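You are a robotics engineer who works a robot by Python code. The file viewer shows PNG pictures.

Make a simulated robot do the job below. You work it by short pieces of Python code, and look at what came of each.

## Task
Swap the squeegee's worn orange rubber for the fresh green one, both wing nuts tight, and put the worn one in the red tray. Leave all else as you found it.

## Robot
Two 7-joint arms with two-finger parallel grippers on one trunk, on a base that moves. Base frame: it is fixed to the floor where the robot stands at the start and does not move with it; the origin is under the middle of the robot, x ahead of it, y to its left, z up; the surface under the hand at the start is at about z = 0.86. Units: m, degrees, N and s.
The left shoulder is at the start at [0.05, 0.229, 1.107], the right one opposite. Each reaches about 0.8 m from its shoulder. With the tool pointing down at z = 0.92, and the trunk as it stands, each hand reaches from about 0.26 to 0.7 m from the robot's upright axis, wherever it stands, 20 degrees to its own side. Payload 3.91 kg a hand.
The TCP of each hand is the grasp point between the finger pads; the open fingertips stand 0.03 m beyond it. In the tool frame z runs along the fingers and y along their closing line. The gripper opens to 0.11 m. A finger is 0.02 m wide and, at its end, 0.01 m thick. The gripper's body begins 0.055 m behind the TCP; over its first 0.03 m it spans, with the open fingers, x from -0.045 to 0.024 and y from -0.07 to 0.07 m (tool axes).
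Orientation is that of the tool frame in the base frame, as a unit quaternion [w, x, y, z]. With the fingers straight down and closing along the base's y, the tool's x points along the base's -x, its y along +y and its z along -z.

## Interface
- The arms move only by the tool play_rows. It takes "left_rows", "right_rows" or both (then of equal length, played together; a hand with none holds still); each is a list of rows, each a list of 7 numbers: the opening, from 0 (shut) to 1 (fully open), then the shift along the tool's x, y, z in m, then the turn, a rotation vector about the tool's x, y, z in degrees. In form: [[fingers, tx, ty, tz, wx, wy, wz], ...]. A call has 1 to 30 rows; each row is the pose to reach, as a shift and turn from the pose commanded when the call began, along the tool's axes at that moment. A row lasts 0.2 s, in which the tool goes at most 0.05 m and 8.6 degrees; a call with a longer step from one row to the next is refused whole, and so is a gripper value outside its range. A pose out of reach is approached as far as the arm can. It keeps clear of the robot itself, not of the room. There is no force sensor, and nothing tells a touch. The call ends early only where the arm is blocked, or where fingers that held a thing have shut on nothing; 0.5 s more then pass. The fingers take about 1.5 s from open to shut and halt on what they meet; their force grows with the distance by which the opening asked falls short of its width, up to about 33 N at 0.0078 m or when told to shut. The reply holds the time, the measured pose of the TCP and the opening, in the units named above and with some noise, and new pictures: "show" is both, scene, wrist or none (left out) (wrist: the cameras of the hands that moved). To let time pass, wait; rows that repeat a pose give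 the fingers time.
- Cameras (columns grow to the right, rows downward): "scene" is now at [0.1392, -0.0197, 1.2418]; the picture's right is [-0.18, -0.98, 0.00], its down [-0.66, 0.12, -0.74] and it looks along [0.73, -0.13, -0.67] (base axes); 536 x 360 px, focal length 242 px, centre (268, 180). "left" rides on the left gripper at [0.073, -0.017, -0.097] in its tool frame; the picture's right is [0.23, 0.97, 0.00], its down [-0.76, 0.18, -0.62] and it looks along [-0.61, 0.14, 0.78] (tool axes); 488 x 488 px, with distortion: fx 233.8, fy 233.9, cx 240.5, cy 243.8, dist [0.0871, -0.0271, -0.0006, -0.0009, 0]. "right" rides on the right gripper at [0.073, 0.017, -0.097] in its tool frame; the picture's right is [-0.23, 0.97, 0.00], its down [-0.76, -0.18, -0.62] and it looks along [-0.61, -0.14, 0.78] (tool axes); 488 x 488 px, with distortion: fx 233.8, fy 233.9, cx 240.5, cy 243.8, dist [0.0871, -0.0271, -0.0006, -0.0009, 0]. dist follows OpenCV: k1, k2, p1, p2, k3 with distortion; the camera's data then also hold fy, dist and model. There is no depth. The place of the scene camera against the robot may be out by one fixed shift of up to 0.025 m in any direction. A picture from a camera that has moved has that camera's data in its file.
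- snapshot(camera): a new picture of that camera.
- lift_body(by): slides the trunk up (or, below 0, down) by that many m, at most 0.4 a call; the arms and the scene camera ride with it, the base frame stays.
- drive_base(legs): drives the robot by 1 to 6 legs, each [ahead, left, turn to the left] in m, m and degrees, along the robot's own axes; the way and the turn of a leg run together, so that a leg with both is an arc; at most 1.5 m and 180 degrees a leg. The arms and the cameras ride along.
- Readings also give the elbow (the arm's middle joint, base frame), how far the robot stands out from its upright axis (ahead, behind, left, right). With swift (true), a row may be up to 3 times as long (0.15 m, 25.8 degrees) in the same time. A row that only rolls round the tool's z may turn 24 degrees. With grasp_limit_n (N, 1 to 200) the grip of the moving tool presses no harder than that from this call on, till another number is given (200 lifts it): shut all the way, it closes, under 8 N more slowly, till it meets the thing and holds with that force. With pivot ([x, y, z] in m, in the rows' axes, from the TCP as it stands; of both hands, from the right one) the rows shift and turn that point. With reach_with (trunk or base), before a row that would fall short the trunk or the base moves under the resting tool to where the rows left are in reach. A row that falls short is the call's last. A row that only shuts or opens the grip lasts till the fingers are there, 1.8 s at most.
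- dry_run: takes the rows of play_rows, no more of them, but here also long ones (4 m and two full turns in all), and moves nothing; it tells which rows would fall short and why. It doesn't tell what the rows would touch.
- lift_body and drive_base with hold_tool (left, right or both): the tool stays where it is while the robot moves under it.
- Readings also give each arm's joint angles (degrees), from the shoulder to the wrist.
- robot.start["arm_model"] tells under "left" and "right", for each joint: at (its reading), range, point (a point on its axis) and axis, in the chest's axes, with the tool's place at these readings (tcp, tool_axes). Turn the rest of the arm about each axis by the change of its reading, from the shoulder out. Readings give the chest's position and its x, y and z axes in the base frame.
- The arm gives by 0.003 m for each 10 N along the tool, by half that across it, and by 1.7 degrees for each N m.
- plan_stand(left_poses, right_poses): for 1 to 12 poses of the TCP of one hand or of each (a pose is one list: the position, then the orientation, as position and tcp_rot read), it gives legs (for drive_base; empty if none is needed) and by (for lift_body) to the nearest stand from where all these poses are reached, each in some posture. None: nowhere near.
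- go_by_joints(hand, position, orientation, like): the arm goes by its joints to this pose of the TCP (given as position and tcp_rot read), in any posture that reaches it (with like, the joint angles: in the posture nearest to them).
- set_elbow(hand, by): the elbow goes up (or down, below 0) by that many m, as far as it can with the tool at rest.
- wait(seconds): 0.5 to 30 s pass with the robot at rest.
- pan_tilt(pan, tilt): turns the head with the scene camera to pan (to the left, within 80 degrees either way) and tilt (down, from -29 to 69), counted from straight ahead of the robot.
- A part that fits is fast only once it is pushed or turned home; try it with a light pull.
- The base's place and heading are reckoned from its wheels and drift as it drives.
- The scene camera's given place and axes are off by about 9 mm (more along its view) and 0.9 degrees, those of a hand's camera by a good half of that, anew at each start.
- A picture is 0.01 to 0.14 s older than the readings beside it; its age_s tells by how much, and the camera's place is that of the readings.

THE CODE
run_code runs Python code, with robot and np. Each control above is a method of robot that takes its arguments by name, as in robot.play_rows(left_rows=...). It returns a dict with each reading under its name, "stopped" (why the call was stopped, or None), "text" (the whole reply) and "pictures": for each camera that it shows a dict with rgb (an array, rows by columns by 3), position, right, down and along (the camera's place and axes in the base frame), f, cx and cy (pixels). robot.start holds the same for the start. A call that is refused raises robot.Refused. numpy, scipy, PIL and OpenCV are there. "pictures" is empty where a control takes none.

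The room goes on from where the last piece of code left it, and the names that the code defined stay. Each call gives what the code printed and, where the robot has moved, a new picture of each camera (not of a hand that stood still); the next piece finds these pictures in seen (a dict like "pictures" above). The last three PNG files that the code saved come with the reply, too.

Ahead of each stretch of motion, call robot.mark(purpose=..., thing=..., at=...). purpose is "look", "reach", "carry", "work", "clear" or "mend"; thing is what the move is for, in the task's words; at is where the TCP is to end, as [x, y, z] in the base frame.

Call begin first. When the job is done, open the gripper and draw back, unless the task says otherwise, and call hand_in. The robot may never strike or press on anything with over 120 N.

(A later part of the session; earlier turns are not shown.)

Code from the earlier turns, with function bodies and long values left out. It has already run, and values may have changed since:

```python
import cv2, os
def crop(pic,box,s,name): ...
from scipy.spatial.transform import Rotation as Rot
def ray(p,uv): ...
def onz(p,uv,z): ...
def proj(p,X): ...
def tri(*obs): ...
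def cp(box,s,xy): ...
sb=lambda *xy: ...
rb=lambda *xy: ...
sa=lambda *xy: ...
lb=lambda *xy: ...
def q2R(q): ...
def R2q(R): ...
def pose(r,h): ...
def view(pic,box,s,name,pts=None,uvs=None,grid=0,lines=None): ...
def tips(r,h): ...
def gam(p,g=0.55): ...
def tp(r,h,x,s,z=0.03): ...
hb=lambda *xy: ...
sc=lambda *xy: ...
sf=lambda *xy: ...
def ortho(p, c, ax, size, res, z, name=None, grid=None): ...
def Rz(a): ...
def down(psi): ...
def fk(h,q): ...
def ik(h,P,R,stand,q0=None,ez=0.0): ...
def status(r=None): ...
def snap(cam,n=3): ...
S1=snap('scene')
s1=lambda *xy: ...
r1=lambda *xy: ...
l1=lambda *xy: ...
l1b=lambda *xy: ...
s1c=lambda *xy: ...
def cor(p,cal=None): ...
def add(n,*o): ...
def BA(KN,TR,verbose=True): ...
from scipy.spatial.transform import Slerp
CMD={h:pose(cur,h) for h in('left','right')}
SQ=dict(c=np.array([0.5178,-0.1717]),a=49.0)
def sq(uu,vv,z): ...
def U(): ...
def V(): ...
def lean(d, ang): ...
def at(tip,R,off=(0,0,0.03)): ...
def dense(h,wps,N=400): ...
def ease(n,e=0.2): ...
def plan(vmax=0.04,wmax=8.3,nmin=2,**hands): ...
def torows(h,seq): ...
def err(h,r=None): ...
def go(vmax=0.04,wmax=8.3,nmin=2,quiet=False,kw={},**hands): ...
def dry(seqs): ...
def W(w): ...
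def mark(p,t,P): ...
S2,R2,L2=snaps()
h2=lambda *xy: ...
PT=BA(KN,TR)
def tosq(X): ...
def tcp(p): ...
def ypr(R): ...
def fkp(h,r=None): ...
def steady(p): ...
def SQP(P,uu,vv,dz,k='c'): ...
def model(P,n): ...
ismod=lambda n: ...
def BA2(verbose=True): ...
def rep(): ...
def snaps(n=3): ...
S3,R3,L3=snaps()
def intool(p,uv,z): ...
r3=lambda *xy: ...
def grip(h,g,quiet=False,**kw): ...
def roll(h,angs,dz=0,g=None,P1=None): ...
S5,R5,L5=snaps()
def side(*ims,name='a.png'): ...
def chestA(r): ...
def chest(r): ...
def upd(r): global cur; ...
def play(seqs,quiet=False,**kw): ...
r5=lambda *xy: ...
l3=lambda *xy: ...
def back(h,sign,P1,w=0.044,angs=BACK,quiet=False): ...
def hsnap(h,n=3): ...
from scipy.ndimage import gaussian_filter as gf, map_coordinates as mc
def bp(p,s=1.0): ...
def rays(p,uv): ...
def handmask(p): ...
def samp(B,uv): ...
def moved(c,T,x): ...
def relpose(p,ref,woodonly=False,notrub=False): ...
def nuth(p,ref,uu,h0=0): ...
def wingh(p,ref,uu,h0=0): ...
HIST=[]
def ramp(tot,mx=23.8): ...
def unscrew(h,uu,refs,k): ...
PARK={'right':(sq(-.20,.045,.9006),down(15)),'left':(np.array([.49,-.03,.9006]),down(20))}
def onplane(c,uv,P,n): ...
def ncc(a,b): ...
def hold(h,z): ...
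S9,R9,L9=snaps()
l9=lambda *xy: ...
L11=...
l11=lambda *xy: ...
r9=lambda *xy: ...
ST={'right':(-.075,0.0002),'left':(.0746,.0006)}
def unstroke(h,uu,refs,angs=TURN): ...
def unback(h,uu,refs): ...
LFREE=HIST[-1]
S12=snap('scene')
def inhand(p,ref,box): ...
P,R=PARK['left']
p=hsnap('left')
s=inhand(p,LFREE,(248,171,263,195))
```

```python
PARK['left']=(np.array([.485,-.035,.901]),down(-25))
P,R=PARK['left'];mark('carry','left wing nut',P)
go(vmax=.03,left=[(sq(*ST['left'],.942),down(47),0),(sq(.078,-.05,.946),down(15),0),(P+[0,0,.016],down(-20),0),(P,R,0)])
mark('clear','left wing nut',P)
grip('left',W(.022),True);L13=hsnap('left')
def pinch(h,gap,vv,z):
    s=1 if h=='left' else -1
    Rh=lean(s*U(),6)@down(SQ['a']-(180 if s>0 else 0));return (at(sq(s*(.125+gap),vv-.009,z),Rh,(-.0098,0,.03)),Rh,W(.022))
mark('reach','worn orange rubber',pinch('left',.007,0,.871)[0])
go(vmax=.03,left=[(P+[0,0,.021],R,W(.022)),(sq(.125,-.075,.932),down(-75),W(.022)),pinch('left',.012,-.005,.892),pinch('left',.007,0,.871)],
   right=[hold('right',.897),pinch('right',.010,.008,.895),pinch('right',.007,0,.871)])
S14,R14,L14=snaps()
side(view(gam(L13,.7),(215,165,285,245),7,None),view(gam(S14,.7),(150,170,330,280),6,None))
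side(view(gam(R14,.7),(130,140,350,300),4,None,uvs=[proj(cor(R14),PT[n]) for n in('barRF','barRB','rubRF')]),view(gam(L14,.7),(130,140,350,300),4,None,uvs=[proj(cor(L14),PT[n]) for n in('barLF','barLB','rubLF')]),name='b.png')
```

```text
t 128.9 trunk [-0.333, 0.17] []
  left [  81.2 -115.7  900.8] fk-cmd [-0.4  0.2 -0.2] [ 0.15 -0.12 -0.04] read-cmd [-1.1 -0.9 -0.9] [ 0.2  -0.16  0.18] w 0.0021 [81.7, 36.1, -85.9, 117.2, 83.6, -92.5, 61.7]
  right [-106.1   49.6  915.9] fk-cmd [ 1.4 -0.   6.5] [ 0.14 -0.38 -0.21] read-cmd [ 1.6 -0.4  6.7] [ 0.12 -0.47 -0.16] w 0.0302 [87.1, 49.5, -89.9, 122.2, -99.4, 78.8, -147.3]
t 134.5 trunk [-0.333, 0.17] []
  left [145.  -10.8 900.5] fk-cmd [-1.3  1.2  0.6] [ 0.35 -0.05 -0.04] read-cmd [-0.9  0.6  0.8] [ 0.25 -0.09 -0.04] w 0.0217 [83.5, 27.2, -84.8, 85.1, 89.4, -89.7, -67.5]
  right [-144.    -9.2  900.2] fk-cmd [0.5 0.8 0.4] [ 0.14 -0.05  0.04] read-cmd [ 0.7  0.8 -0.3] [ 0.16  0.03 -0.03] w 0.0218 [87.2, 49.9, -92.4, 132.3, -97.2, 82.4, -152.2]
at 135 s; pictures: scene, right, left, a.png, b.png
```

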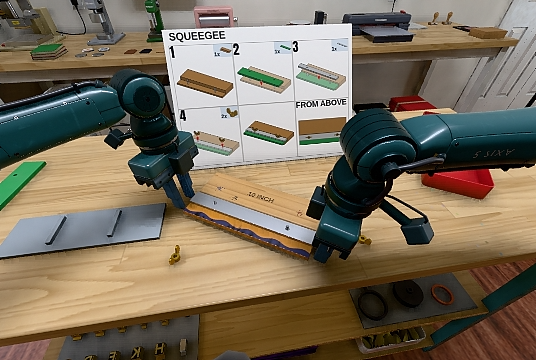

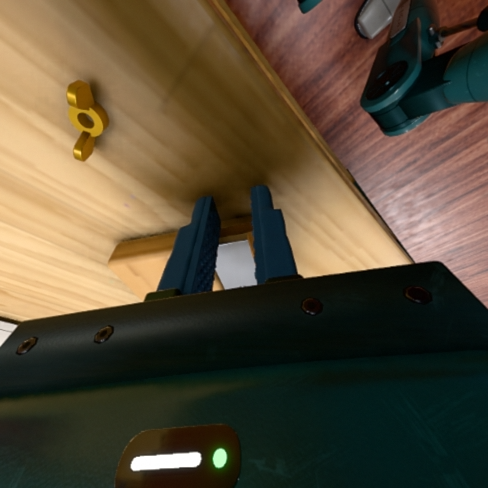

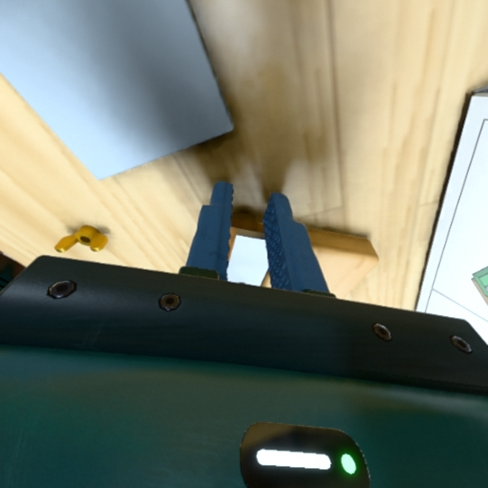

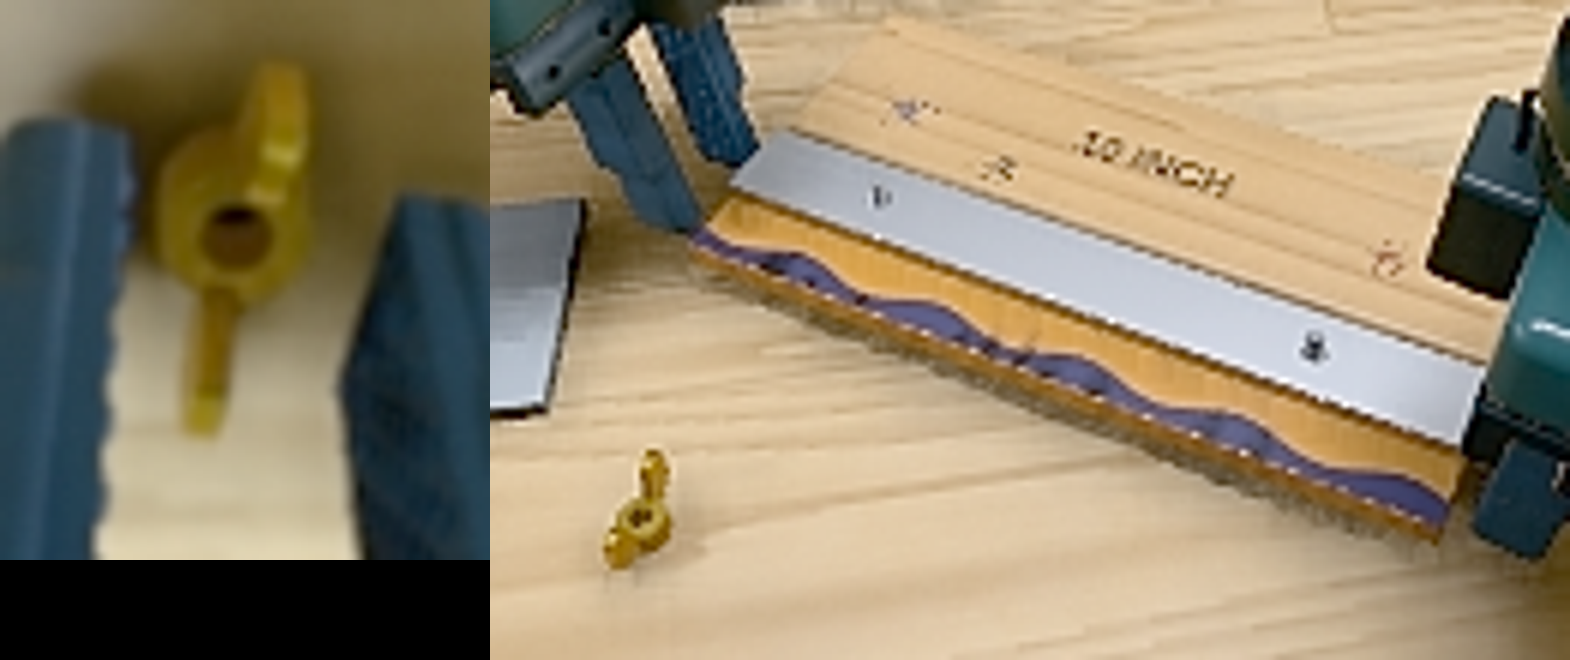

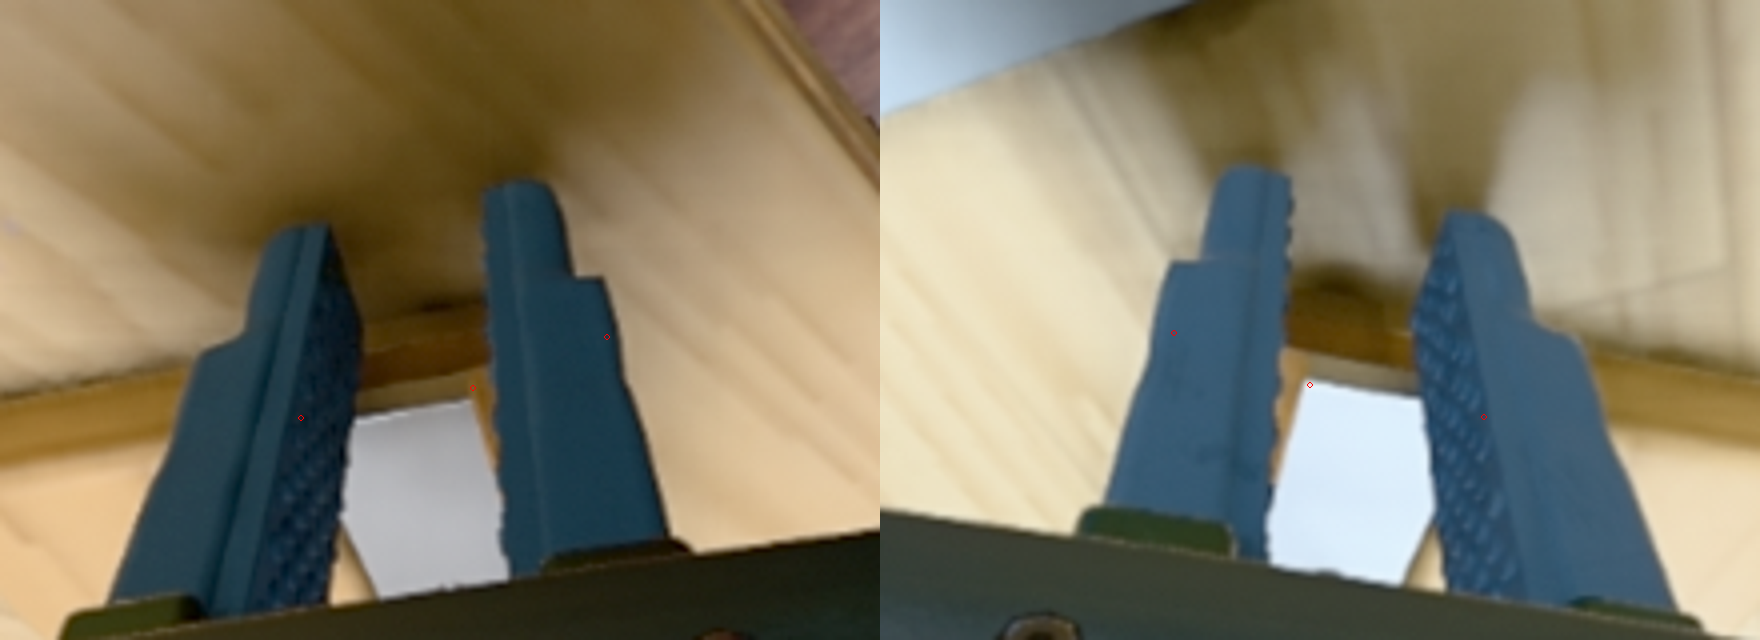

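```python
a=onz(cor(R14),cp((130,140),4,(472,397)),.882);b=onz(cor(L14),cp((130,140),4,(1307-880,378)),.882);print(tosq(a),tosq(b))
DU=(tosq(a)[0]+tosq(b)[0])/2000;print(DU)
def pinch(h,gap,vv,z):
    s=1 if h=='left' else -1
    Rh=lean(s*U(),6)@down(SQ['a']-(180 if s>0 else 0));return (at(sq(DU+s*(.125+gap),vv-.009+(.001 if s>0 else 0),z),Rh,(-.0098,0,.03)),Rh,W(.022))
def both(seq): return {h:[pinch(h,*s) for s in seq] for h in('left','right')}
mark('reach','worn orange rubber',pinch('left',0,0,.871)[0])
play(both([(.003,0,.871),(0,0,.871),(-.0027,0,.871)]))
for h in('left','right'): print(h,tosq(fkp(h)[0])-tosq(CMD[h][0]))
```

```text
[-123.1  -13.4  882. ] [125.7 -14.5 882. ]
0.0013000000000000043
t 135.4 trunk [-0.333, 0.17] []
  left [139.5  -8.  900.6] fk-cmd [2.  2.2 0.8] [ 0.55 -0.43  0.17] read-cmd [2.2 2.2 0.2] [ 0.76 -0.36  0.17] w 0.0217 [83.5, 26.4, -84.8, 85.2, 88.9, -89.7, -66.4]
  right [-136.5  -10.3  899. ] fk-cmd [-2.7 -1.1 -0.8] [-0.35  0.48  0.1 ] read-cmd [-2.  -1.1 -0. ] [-0.29  0.45  0.08] w 0.0218 [87.1, 47.8, -92.4, 130.8, -96.9, 83.0, -151.7]
left [3.  0.  0.8]
right [-2.6 -1.3 -0.8]
at 135 s; pictures: scene, right, left
```

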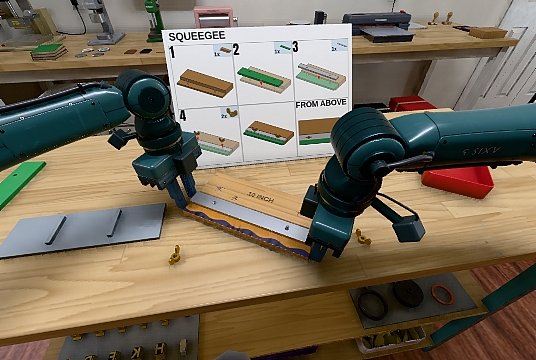

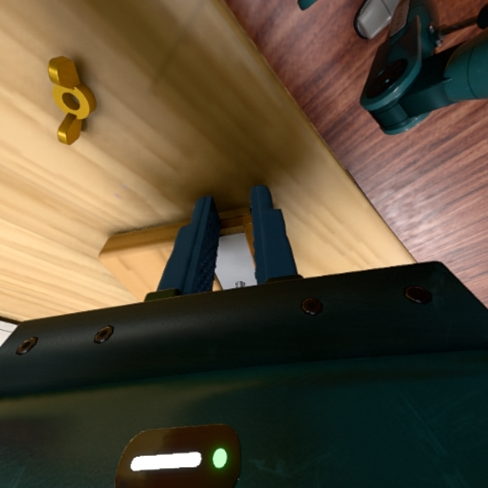

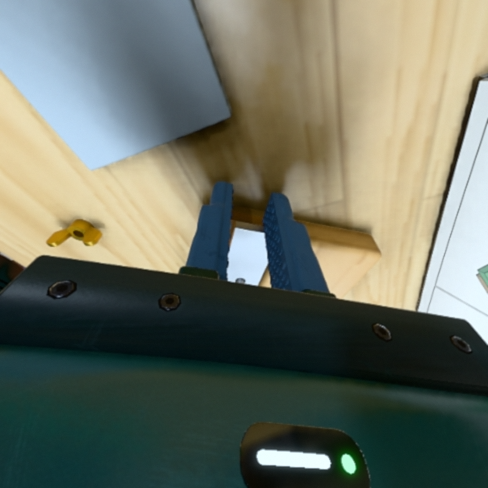

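```python
mark('carry','worn orange rubber',pinch('left',0,.061,.886)[0])
play(both([(-.0027,0,.871+z) for z in(.0015,.004,.008,.012,.015)]))
S15,R15,L15=snaps()
view(gam(S15,.7),(150,170,330,280),8,'a.png')
side(view(gam(R15,.7),(90,140,310,300),4,None),view(gam(L15,.7),(170,140,390,300),4,None),name='b.png')
```

```text
t 136.8 trunk [-0.333, 0.17] []
  left [136.1  -9.  914.7] fk-cmd [-1.   0.4 -0.2] [ 0.41 -0.11 -0.03] read-cmd [-1.1 -0.5 -0.1] [ 0.4  -0.15 -0.04] w 0.0217 [84.6, 26.3, -83.9, 85.7, 90.1, -91.2, -65.9]
  right [-133.5   -8.5  914.7] fk-cmd [ 0.7 -0.  -0.1] [ 0.02  0.07 -0.04] read-cmd [0.3 0.4 0.1] [ 0.01  0.08 -0.03] w 0.0218 [88.7, 47.8, -90.7, 130.6, -94.5, 84.0, -151.9]
at 137 s; pictures: scene, right, left, a.png, b.png
```

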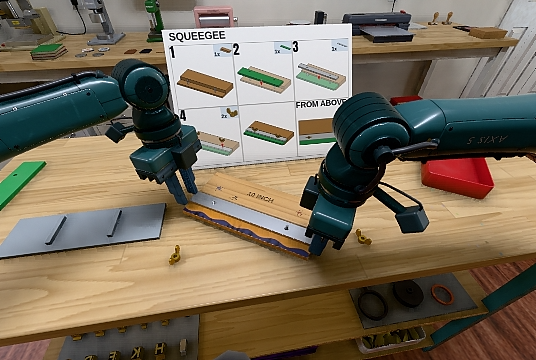

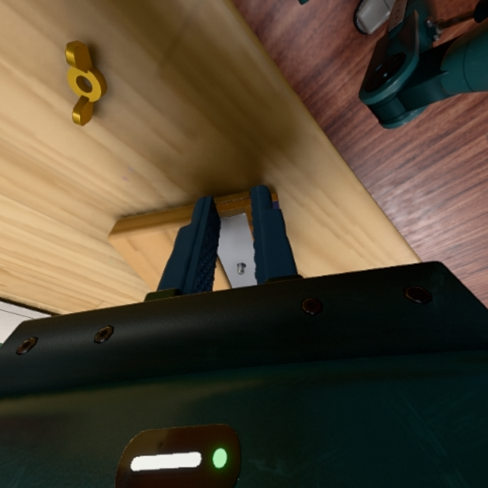

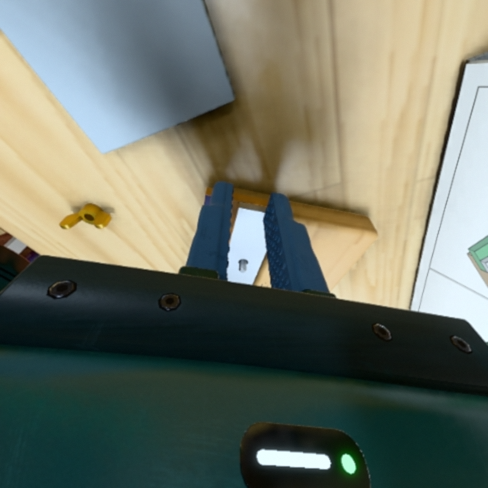

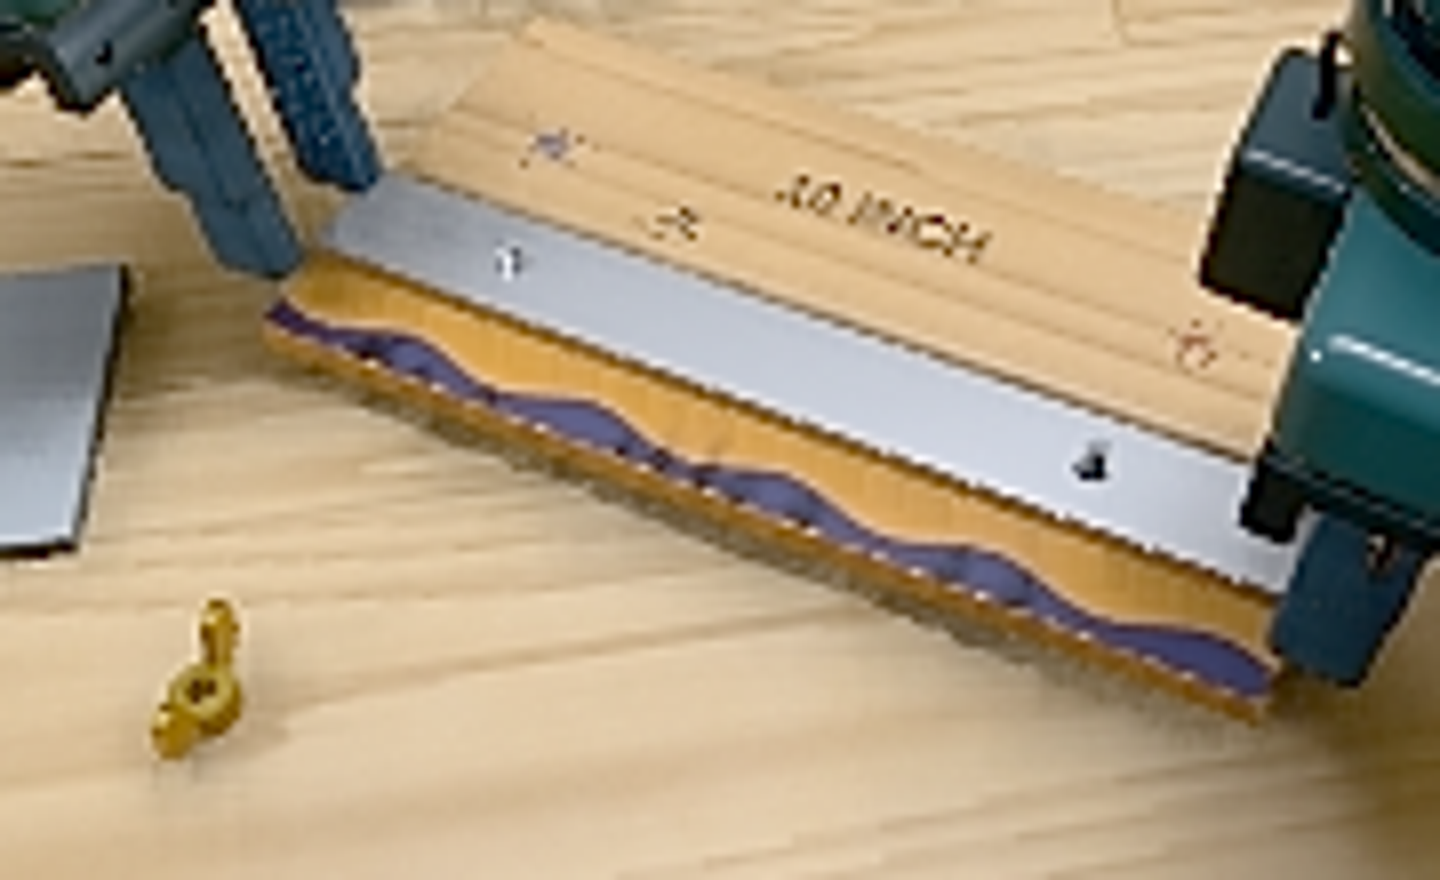

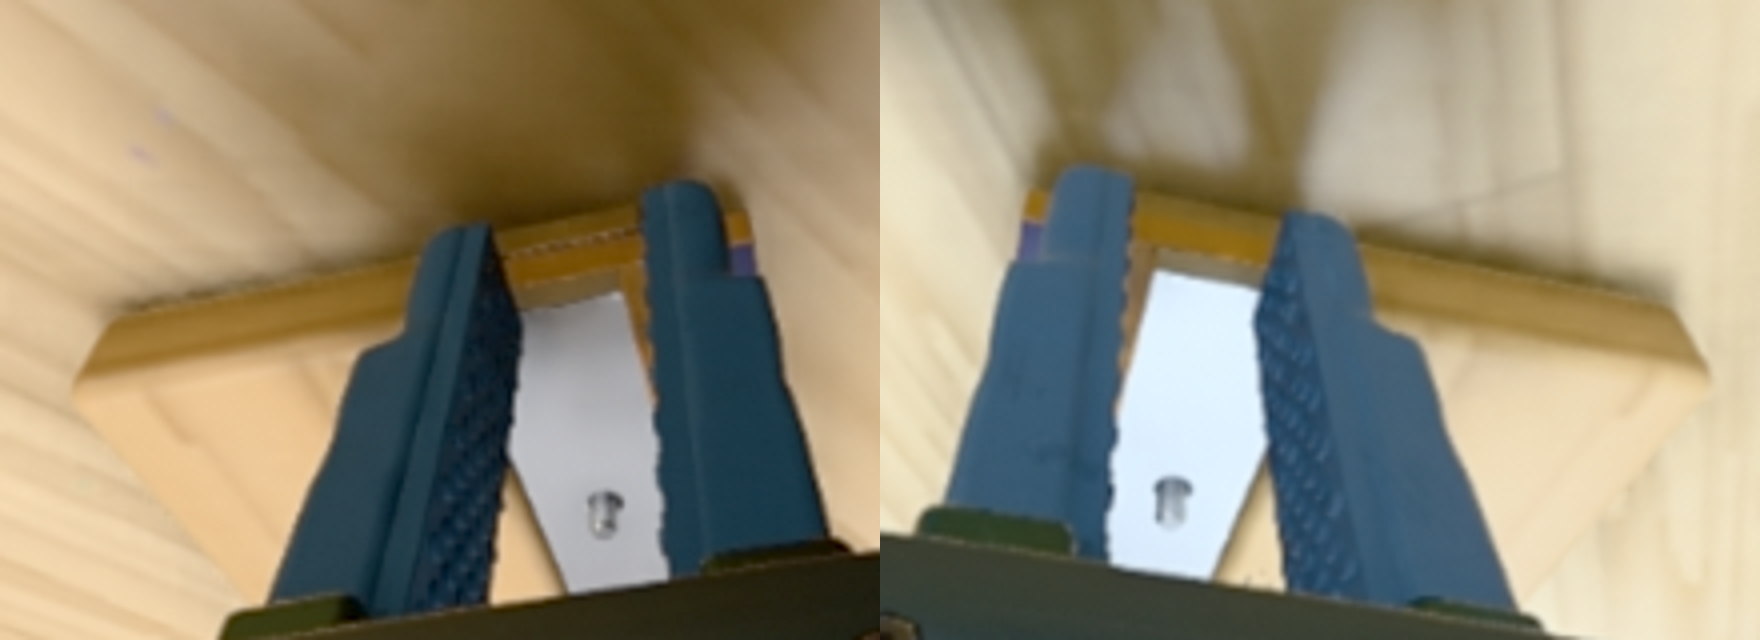

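```python
def shift(A,B,uu,vv,z,size=(.04,.04),res=.0002,cam=cor):
    c=sq(uu,vv,0)[:2];f=lambda x:(lambda g:(gf(g,2)-gf(g,10)).astype(np.float32))(np.log(x.astype(float).mean(2)+10))
    a=f(ortho(cam(A),c,SQ['a'],(size[0]+.012,size[1]+.012),res,z))[30:-30,30:-30];b=f(ortho(cam(B),c,SQ['a'],(size[0]+.012,size[1]+.012),res,z))
    m=cv2.matchTemplate(b,a,cv2.TM_CCOEFF_NORMED);j,i=np.unravel_index(m.argmax(),m.shape);return round((i-30)*res*1000,1),round((j-30)*res*1000,1),round(float(m.max()),2)
for n,B in(('S2',S2),('S3',S3),('S9',S9),('S12',S12),('S14',S14),('S15',S15)):
    print(n,'text',*shift(S1,B,.01,.04,.882,(.09,.04)),'| rubber',*shift(S1,B,0,-.026,.876,(.09,.02)),'| plate',*shift(S1,B,.14,-.1,.863),'| bench',*shift(S1,B,.16,-.16,.86,(.06,.06)))
side(*[view(gam(p,.8),b,16,None) for p,b in((R9,(312,188,342,222)),(R15,(226,252,256,286)),(L15,(228,248,258,282)))])
side(*[ortho(cor(p),sq(.11,.02,0)[:2],SQ['a']-180,(.13,.16),.00025,.8595,None,.02) for p in(L3,L9,L15)],name='b.png')
side(*[ortho(cor(p),sq(-.11,.02,0)[:2],SQ['a']-180,(.13,.16),.00025,.8595,None,.02) for p in(R5,R9,R15)],name='c.png')
```

```text
S2 text 0.2 0.2 0.69 | rubber 0.2 0.0 0.87 | plate -0.2 0.2 0.96 | bench -0.8 0.4 0.97
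S3 text -0.8 -0.6 0.2 | rubber 1.4 0.0 0.71 | plate 6.0 -4.2 0.83 | bench -4.6 2.8 0.94
S9 text -0.4 0.2 0.87 | rubber -1.2 0.4 0.82 | plate 0.2 -0.4 0.84 | bench 0.2 -0.4 0.9
S12 text 0.6 0.2 0.94 | rubber 0.2 0.0 0.83 | plate 0.0 -0.2 0.94 | bench -0.2 0.0 0.95
S14 text 0.4 -0.2 0.72 | rubber -0.6 0.0 0.82 | plate 0.2 -0.4 0.84 | bench 3.2 -2.0 0.95
S15 text 1.0 -0.4 0.53 | rubber 3.4 0.2 0.74 | plate 0.2 -0.4 0.85 | bench 3.0 -2.0 0.95
at 137 s; pictures: a.png, b.png, c.png
```

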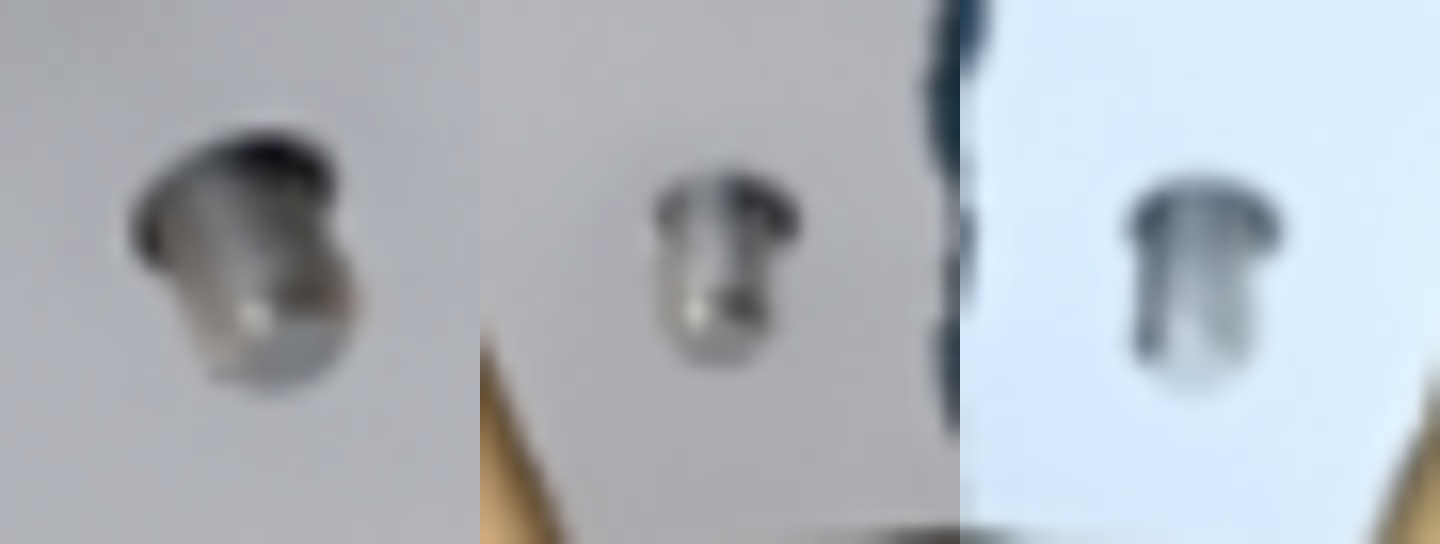

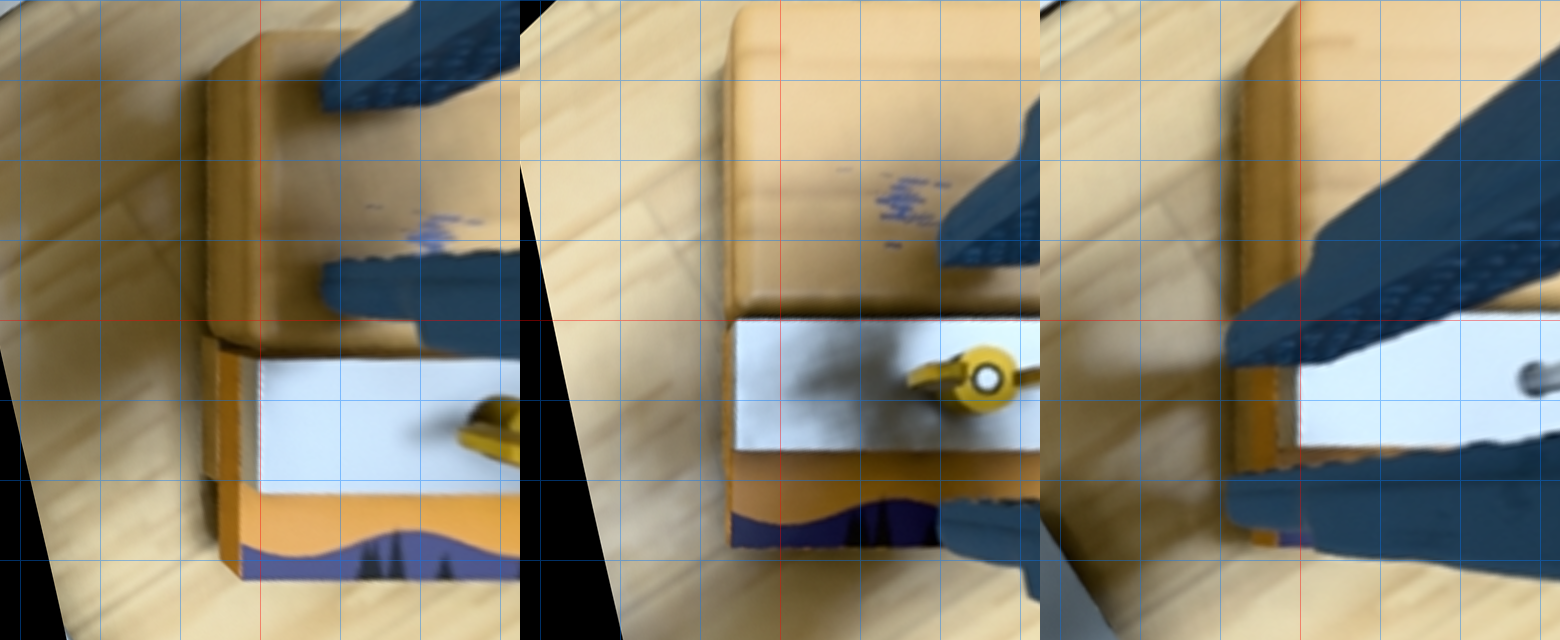

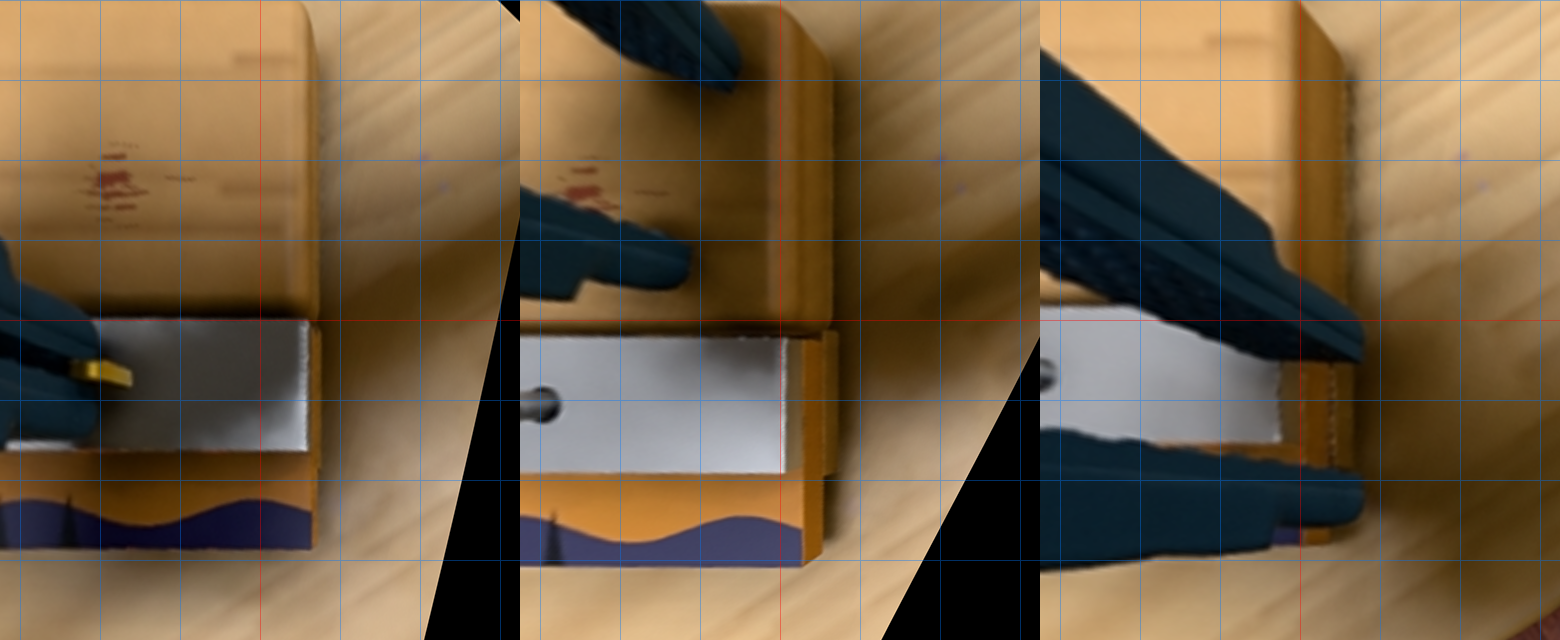

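```python
a=onz(cor(R15),cp((90,140),4,(621,291)),.882);b=onz(cor(L15),cp((170,140),4,(1157-880,270)),.882);print(tosq(a),tosq(b))
DU=(tosq(a)[0]+tosq(b)[0])/2000;print(DU)
def pinch(h,gap,vv,z):
    s=1 if h=='left' else -1
    Rh=lean(s*U(),12)@down(SQ['a']-90);return (at(sq(DU+s*(.125+gap),vv-.005,z),Rh,(0,s*.0375,.032)),Rh,W(.075))
mark('mend','worn orange rubber',pinch('left',.006,0,.871)[0])
def mid(h):
    P,R,g=pinch(h,.008,0,.893);P0,R0_=CMD[h]
    return (P0*.7+P*.3+[0,0,.012],Slerp([0,1],Rot.from_matrix([R0_,R]))(.25).as_matrix(),W(.03))
pl=plan(vmax=.02,**{h:[mid(h),pinch(h,.008,0,.893),pinch(h,.006,0,.871)] for h in('left','right')});dry(pl)
play(pl)
S16,R16,L16=snaps()
side(view(gam(R16,.7),(110,130,330,300),4,None,uvs=[proj(cor(R16),PT[n]) for n in('barRF','barRB','rubRF','nutR')]),view(gam(L16,.7),(160,130,380,300),4,None,uvs=[proj(cor(L16),PT[n]) for n in('barLF','barLB','rubLF','nutL')]),name='b.png')
```

```text
[-122.2  -13.6  882. ] [126.6 -13.8 882. ]
0.002199999999999996
every row is in reach
t 140.4 trunk [-0.333, 0.17] []
  left [104.1  -4.8 910.2] fk-cmd [0.7 0.6 0.1] [ 0.1  -0.07 -0.01] read-cmd [ 0.9  1.  -0.1] [ 0.17 -0.16 -0.11] w 0.0755 [83.1, 24.8, -83.2, 85.7, 94.2, -88.3, 25.4]
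  right [-98.7  -5.4 910.5] fk-cmd [-0.3  0.3  0.4] [-0.2   0.05 -0.14] read-cmd [-0.3 -0.2  1.8] [-0.2   0.06 -0.22] w 0.0752 [85.3, 44.9, -88.5, 127.6, -99.4, 80.2, -61.7]
at 140 s; pictures: scene, right, left, b.png
```

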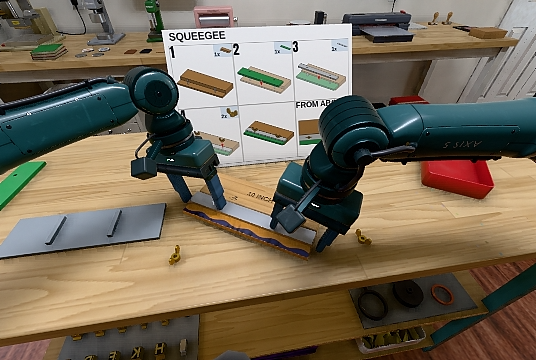

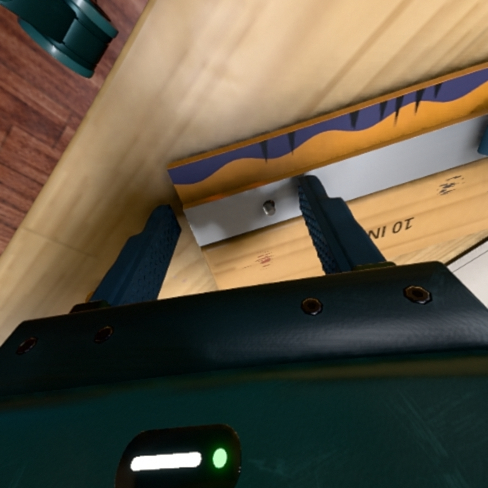

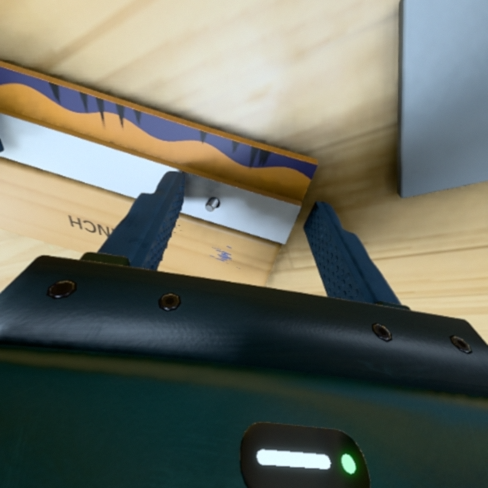

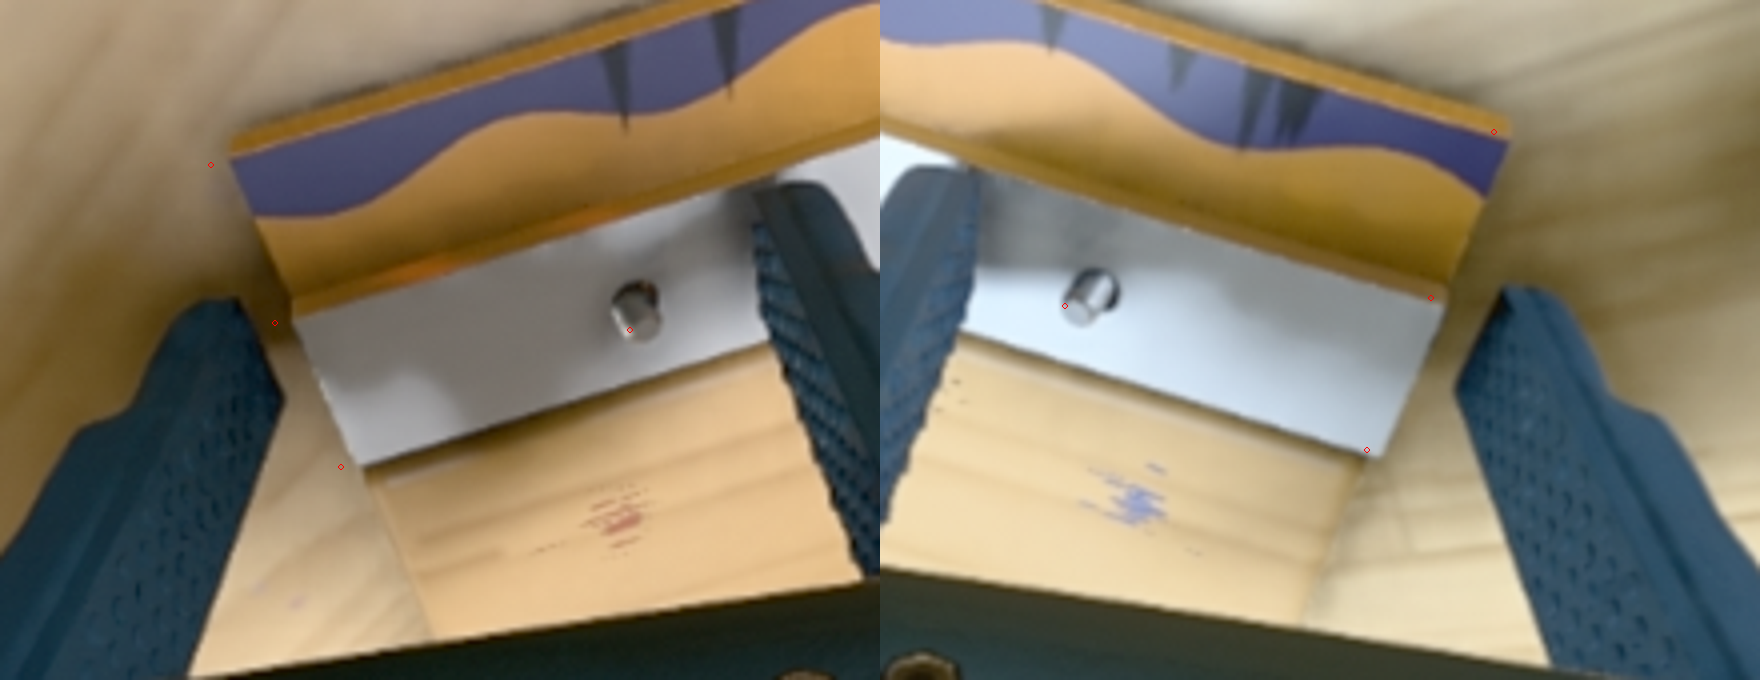

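```python
GP=-.006
mark('mend','worn orange rubber',pinch('left',0,0,.875)[0])
play(both([(.002,0,.871),(-.002,0,.871),(GP,0,.871)]))
for h in('left','right'): print(h,tosq(fkp(h)[0])-tosq(CMD[h][0]))
S17,R17,L17=snaps()
play(both([(GP,0,.871+z) for z in(.001,.0025,.004)]))
for h in('left','right'): print(h,tosq(fkp(h)[0])-tosq(CMD[h][0]))
S18,R18,L18=snaps()
def pair(r,l,name): side(view(gam(r,.7),(130,130,330,300),4.3,None),view(gam(l,.7),(160,130,360,300),4.3,None),name=name)
pair(R17,L17,'a.png');pair(R18,L18,'b.png')
```

```text
t 141.4 trunk [-0.333, 0.17] []
  left [ 95.6  -5.1 909.6] fk-cmd [ 2.8  3.4 -0.5] [ 0.65 -0.46  0.18] read-cmd [ 2.3  1.7 -0.4] [ 0.65 -0.55  0.3 ] w 0.0766 [83.1, 24.1, -83.4, 86.7, 93.5, -88.3, 27.3]
  right [-90.4  -4.8 908.9] fk-cmd [-2.2 -2.9 -1.2] [-0.88  0.83 -0.21] read-cmd [-3.1 -4.1 -1.5] [-0.87  0.92 -0.16] w 0.0765 [85.3, 42.7, -88.6, 125.4, -98.9, 81.0, -61.7]
left [ 4.4 -0.1 -0.5]
right [-3.6  0.2 -1.2]
t 142.5 trunk [-0.333, 0.17] []
  left [ 95.9  -5.6 913.7] fk-cmd [ 2.7  3.9 -0.4] [ 0.78 -0.43  0.2 ] read-cmd [2.5 2.7 0.1] [ 0.76 -0.59  0.29] w 0.0766 [83.5, 24.1, -83.2, 86.8, 93.8, -88.8, 27.5]
  right [-89.5  -5.4 913. ] fk-cmd [-2.  -1.8 -1.1] [-0.8   0.73 -0.25] read-cmd [-2.7 -1.6 -1.4] [-0.8   0.77 -0.17] w 0.0764 [85.7, 42.6, -88.2, 125.5, -98.4, 81.3, -61.5]
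left [ 4.7 -0.6 -0.4]
right [-2.7 -0.4 -1.1]
at 142 s; pictures: scene, right, left, a.png, b.png
```

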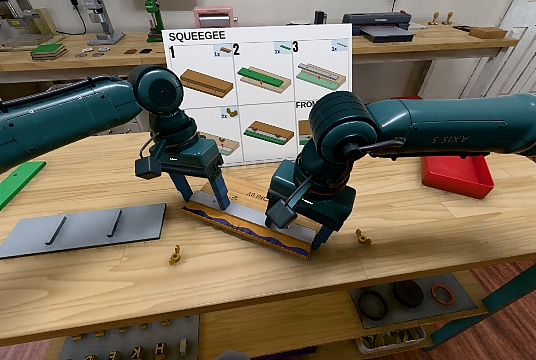

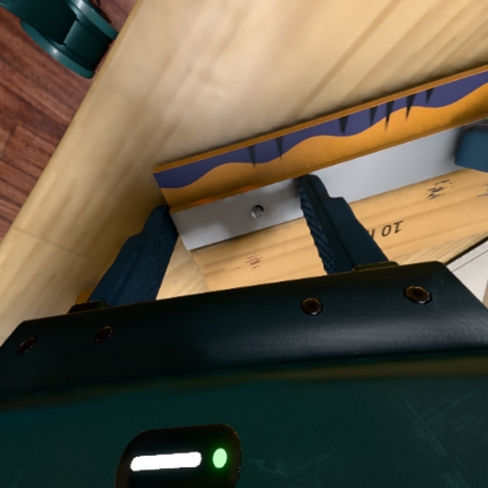

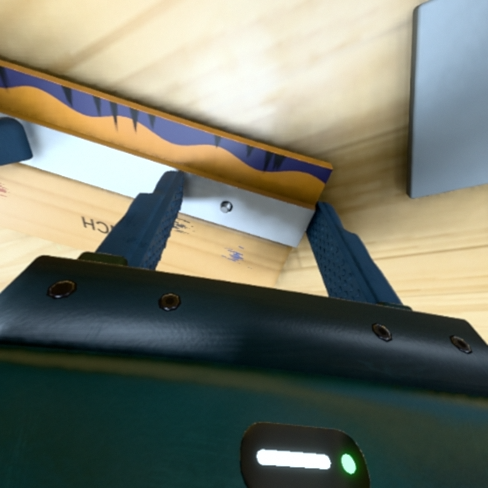

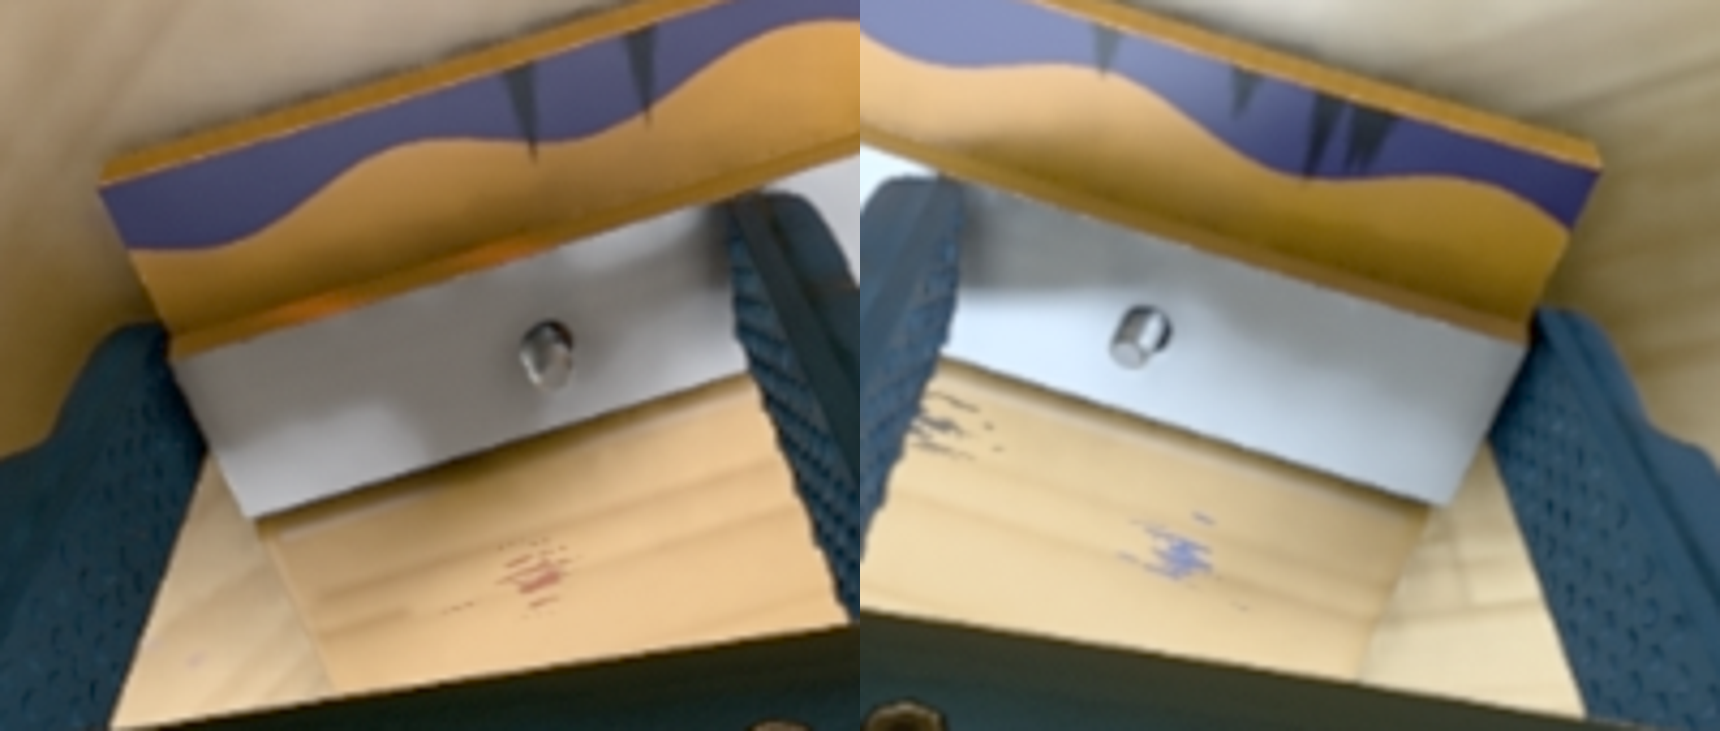

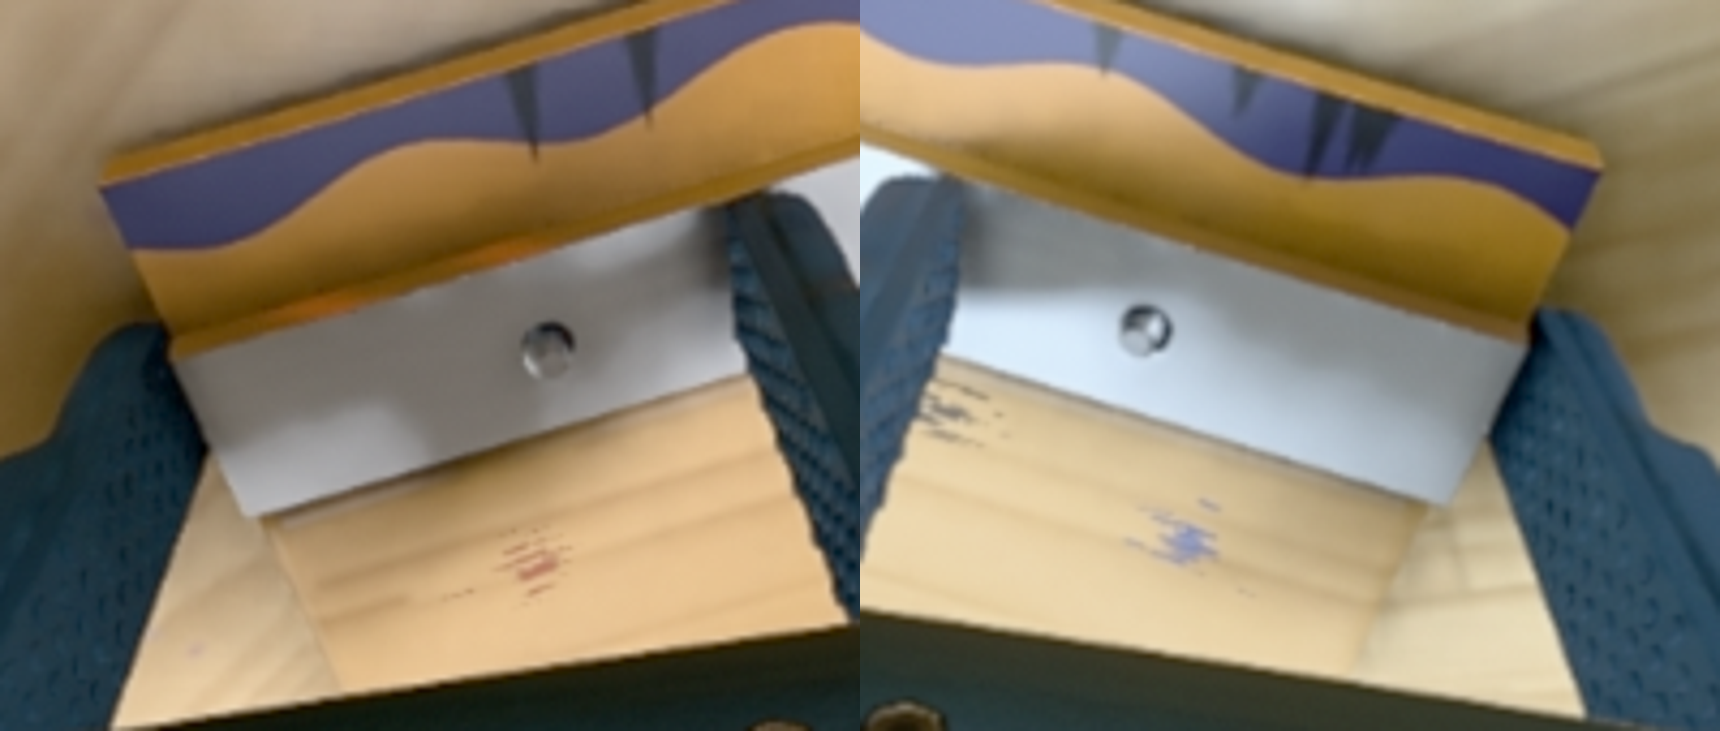

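```python
mark('carry','worn orange rubber',pinch('left',GP,.061,.886)[0])
play(both([(GP,0,.871+z) for z in(.006,.010,.015,.021,.027,.031)]))
S19,R19,L19=snaps()
pair(R19,L19,'a.png');view(gam(S19,.7),(160,160,340,270),8,'b.png')
```

```text
t 144.0 trunk [-0.333, 0.17] []
  left [ 95.1  -6.2 939.6] fk-cmd [ 1.7  3.8 -1.5] [ 0.75 -0.4   0.12] read-cmd [ 1.2  4.4 -1.8] [ 0.76 -0.59  0.29] w 0.0766 [85.6, 24.0, -81.5, 87.0, 95.6, -91.4, 28.2]
  right [-89.9  -5.1 939.1] fk-cmd [-2.1 -2.3 -2. ] [-0.69  0.66 -0.1 ] read-cmd [-3.5 -3.1 -2.3] [-0.78  0.51 -0.08] w 0.0764 [88.3, 42.7, -85.6, 125.6, -94.3, 83.6, -61.8]
at 144 s; pictures: scene, right, left, a.png, b.png
```

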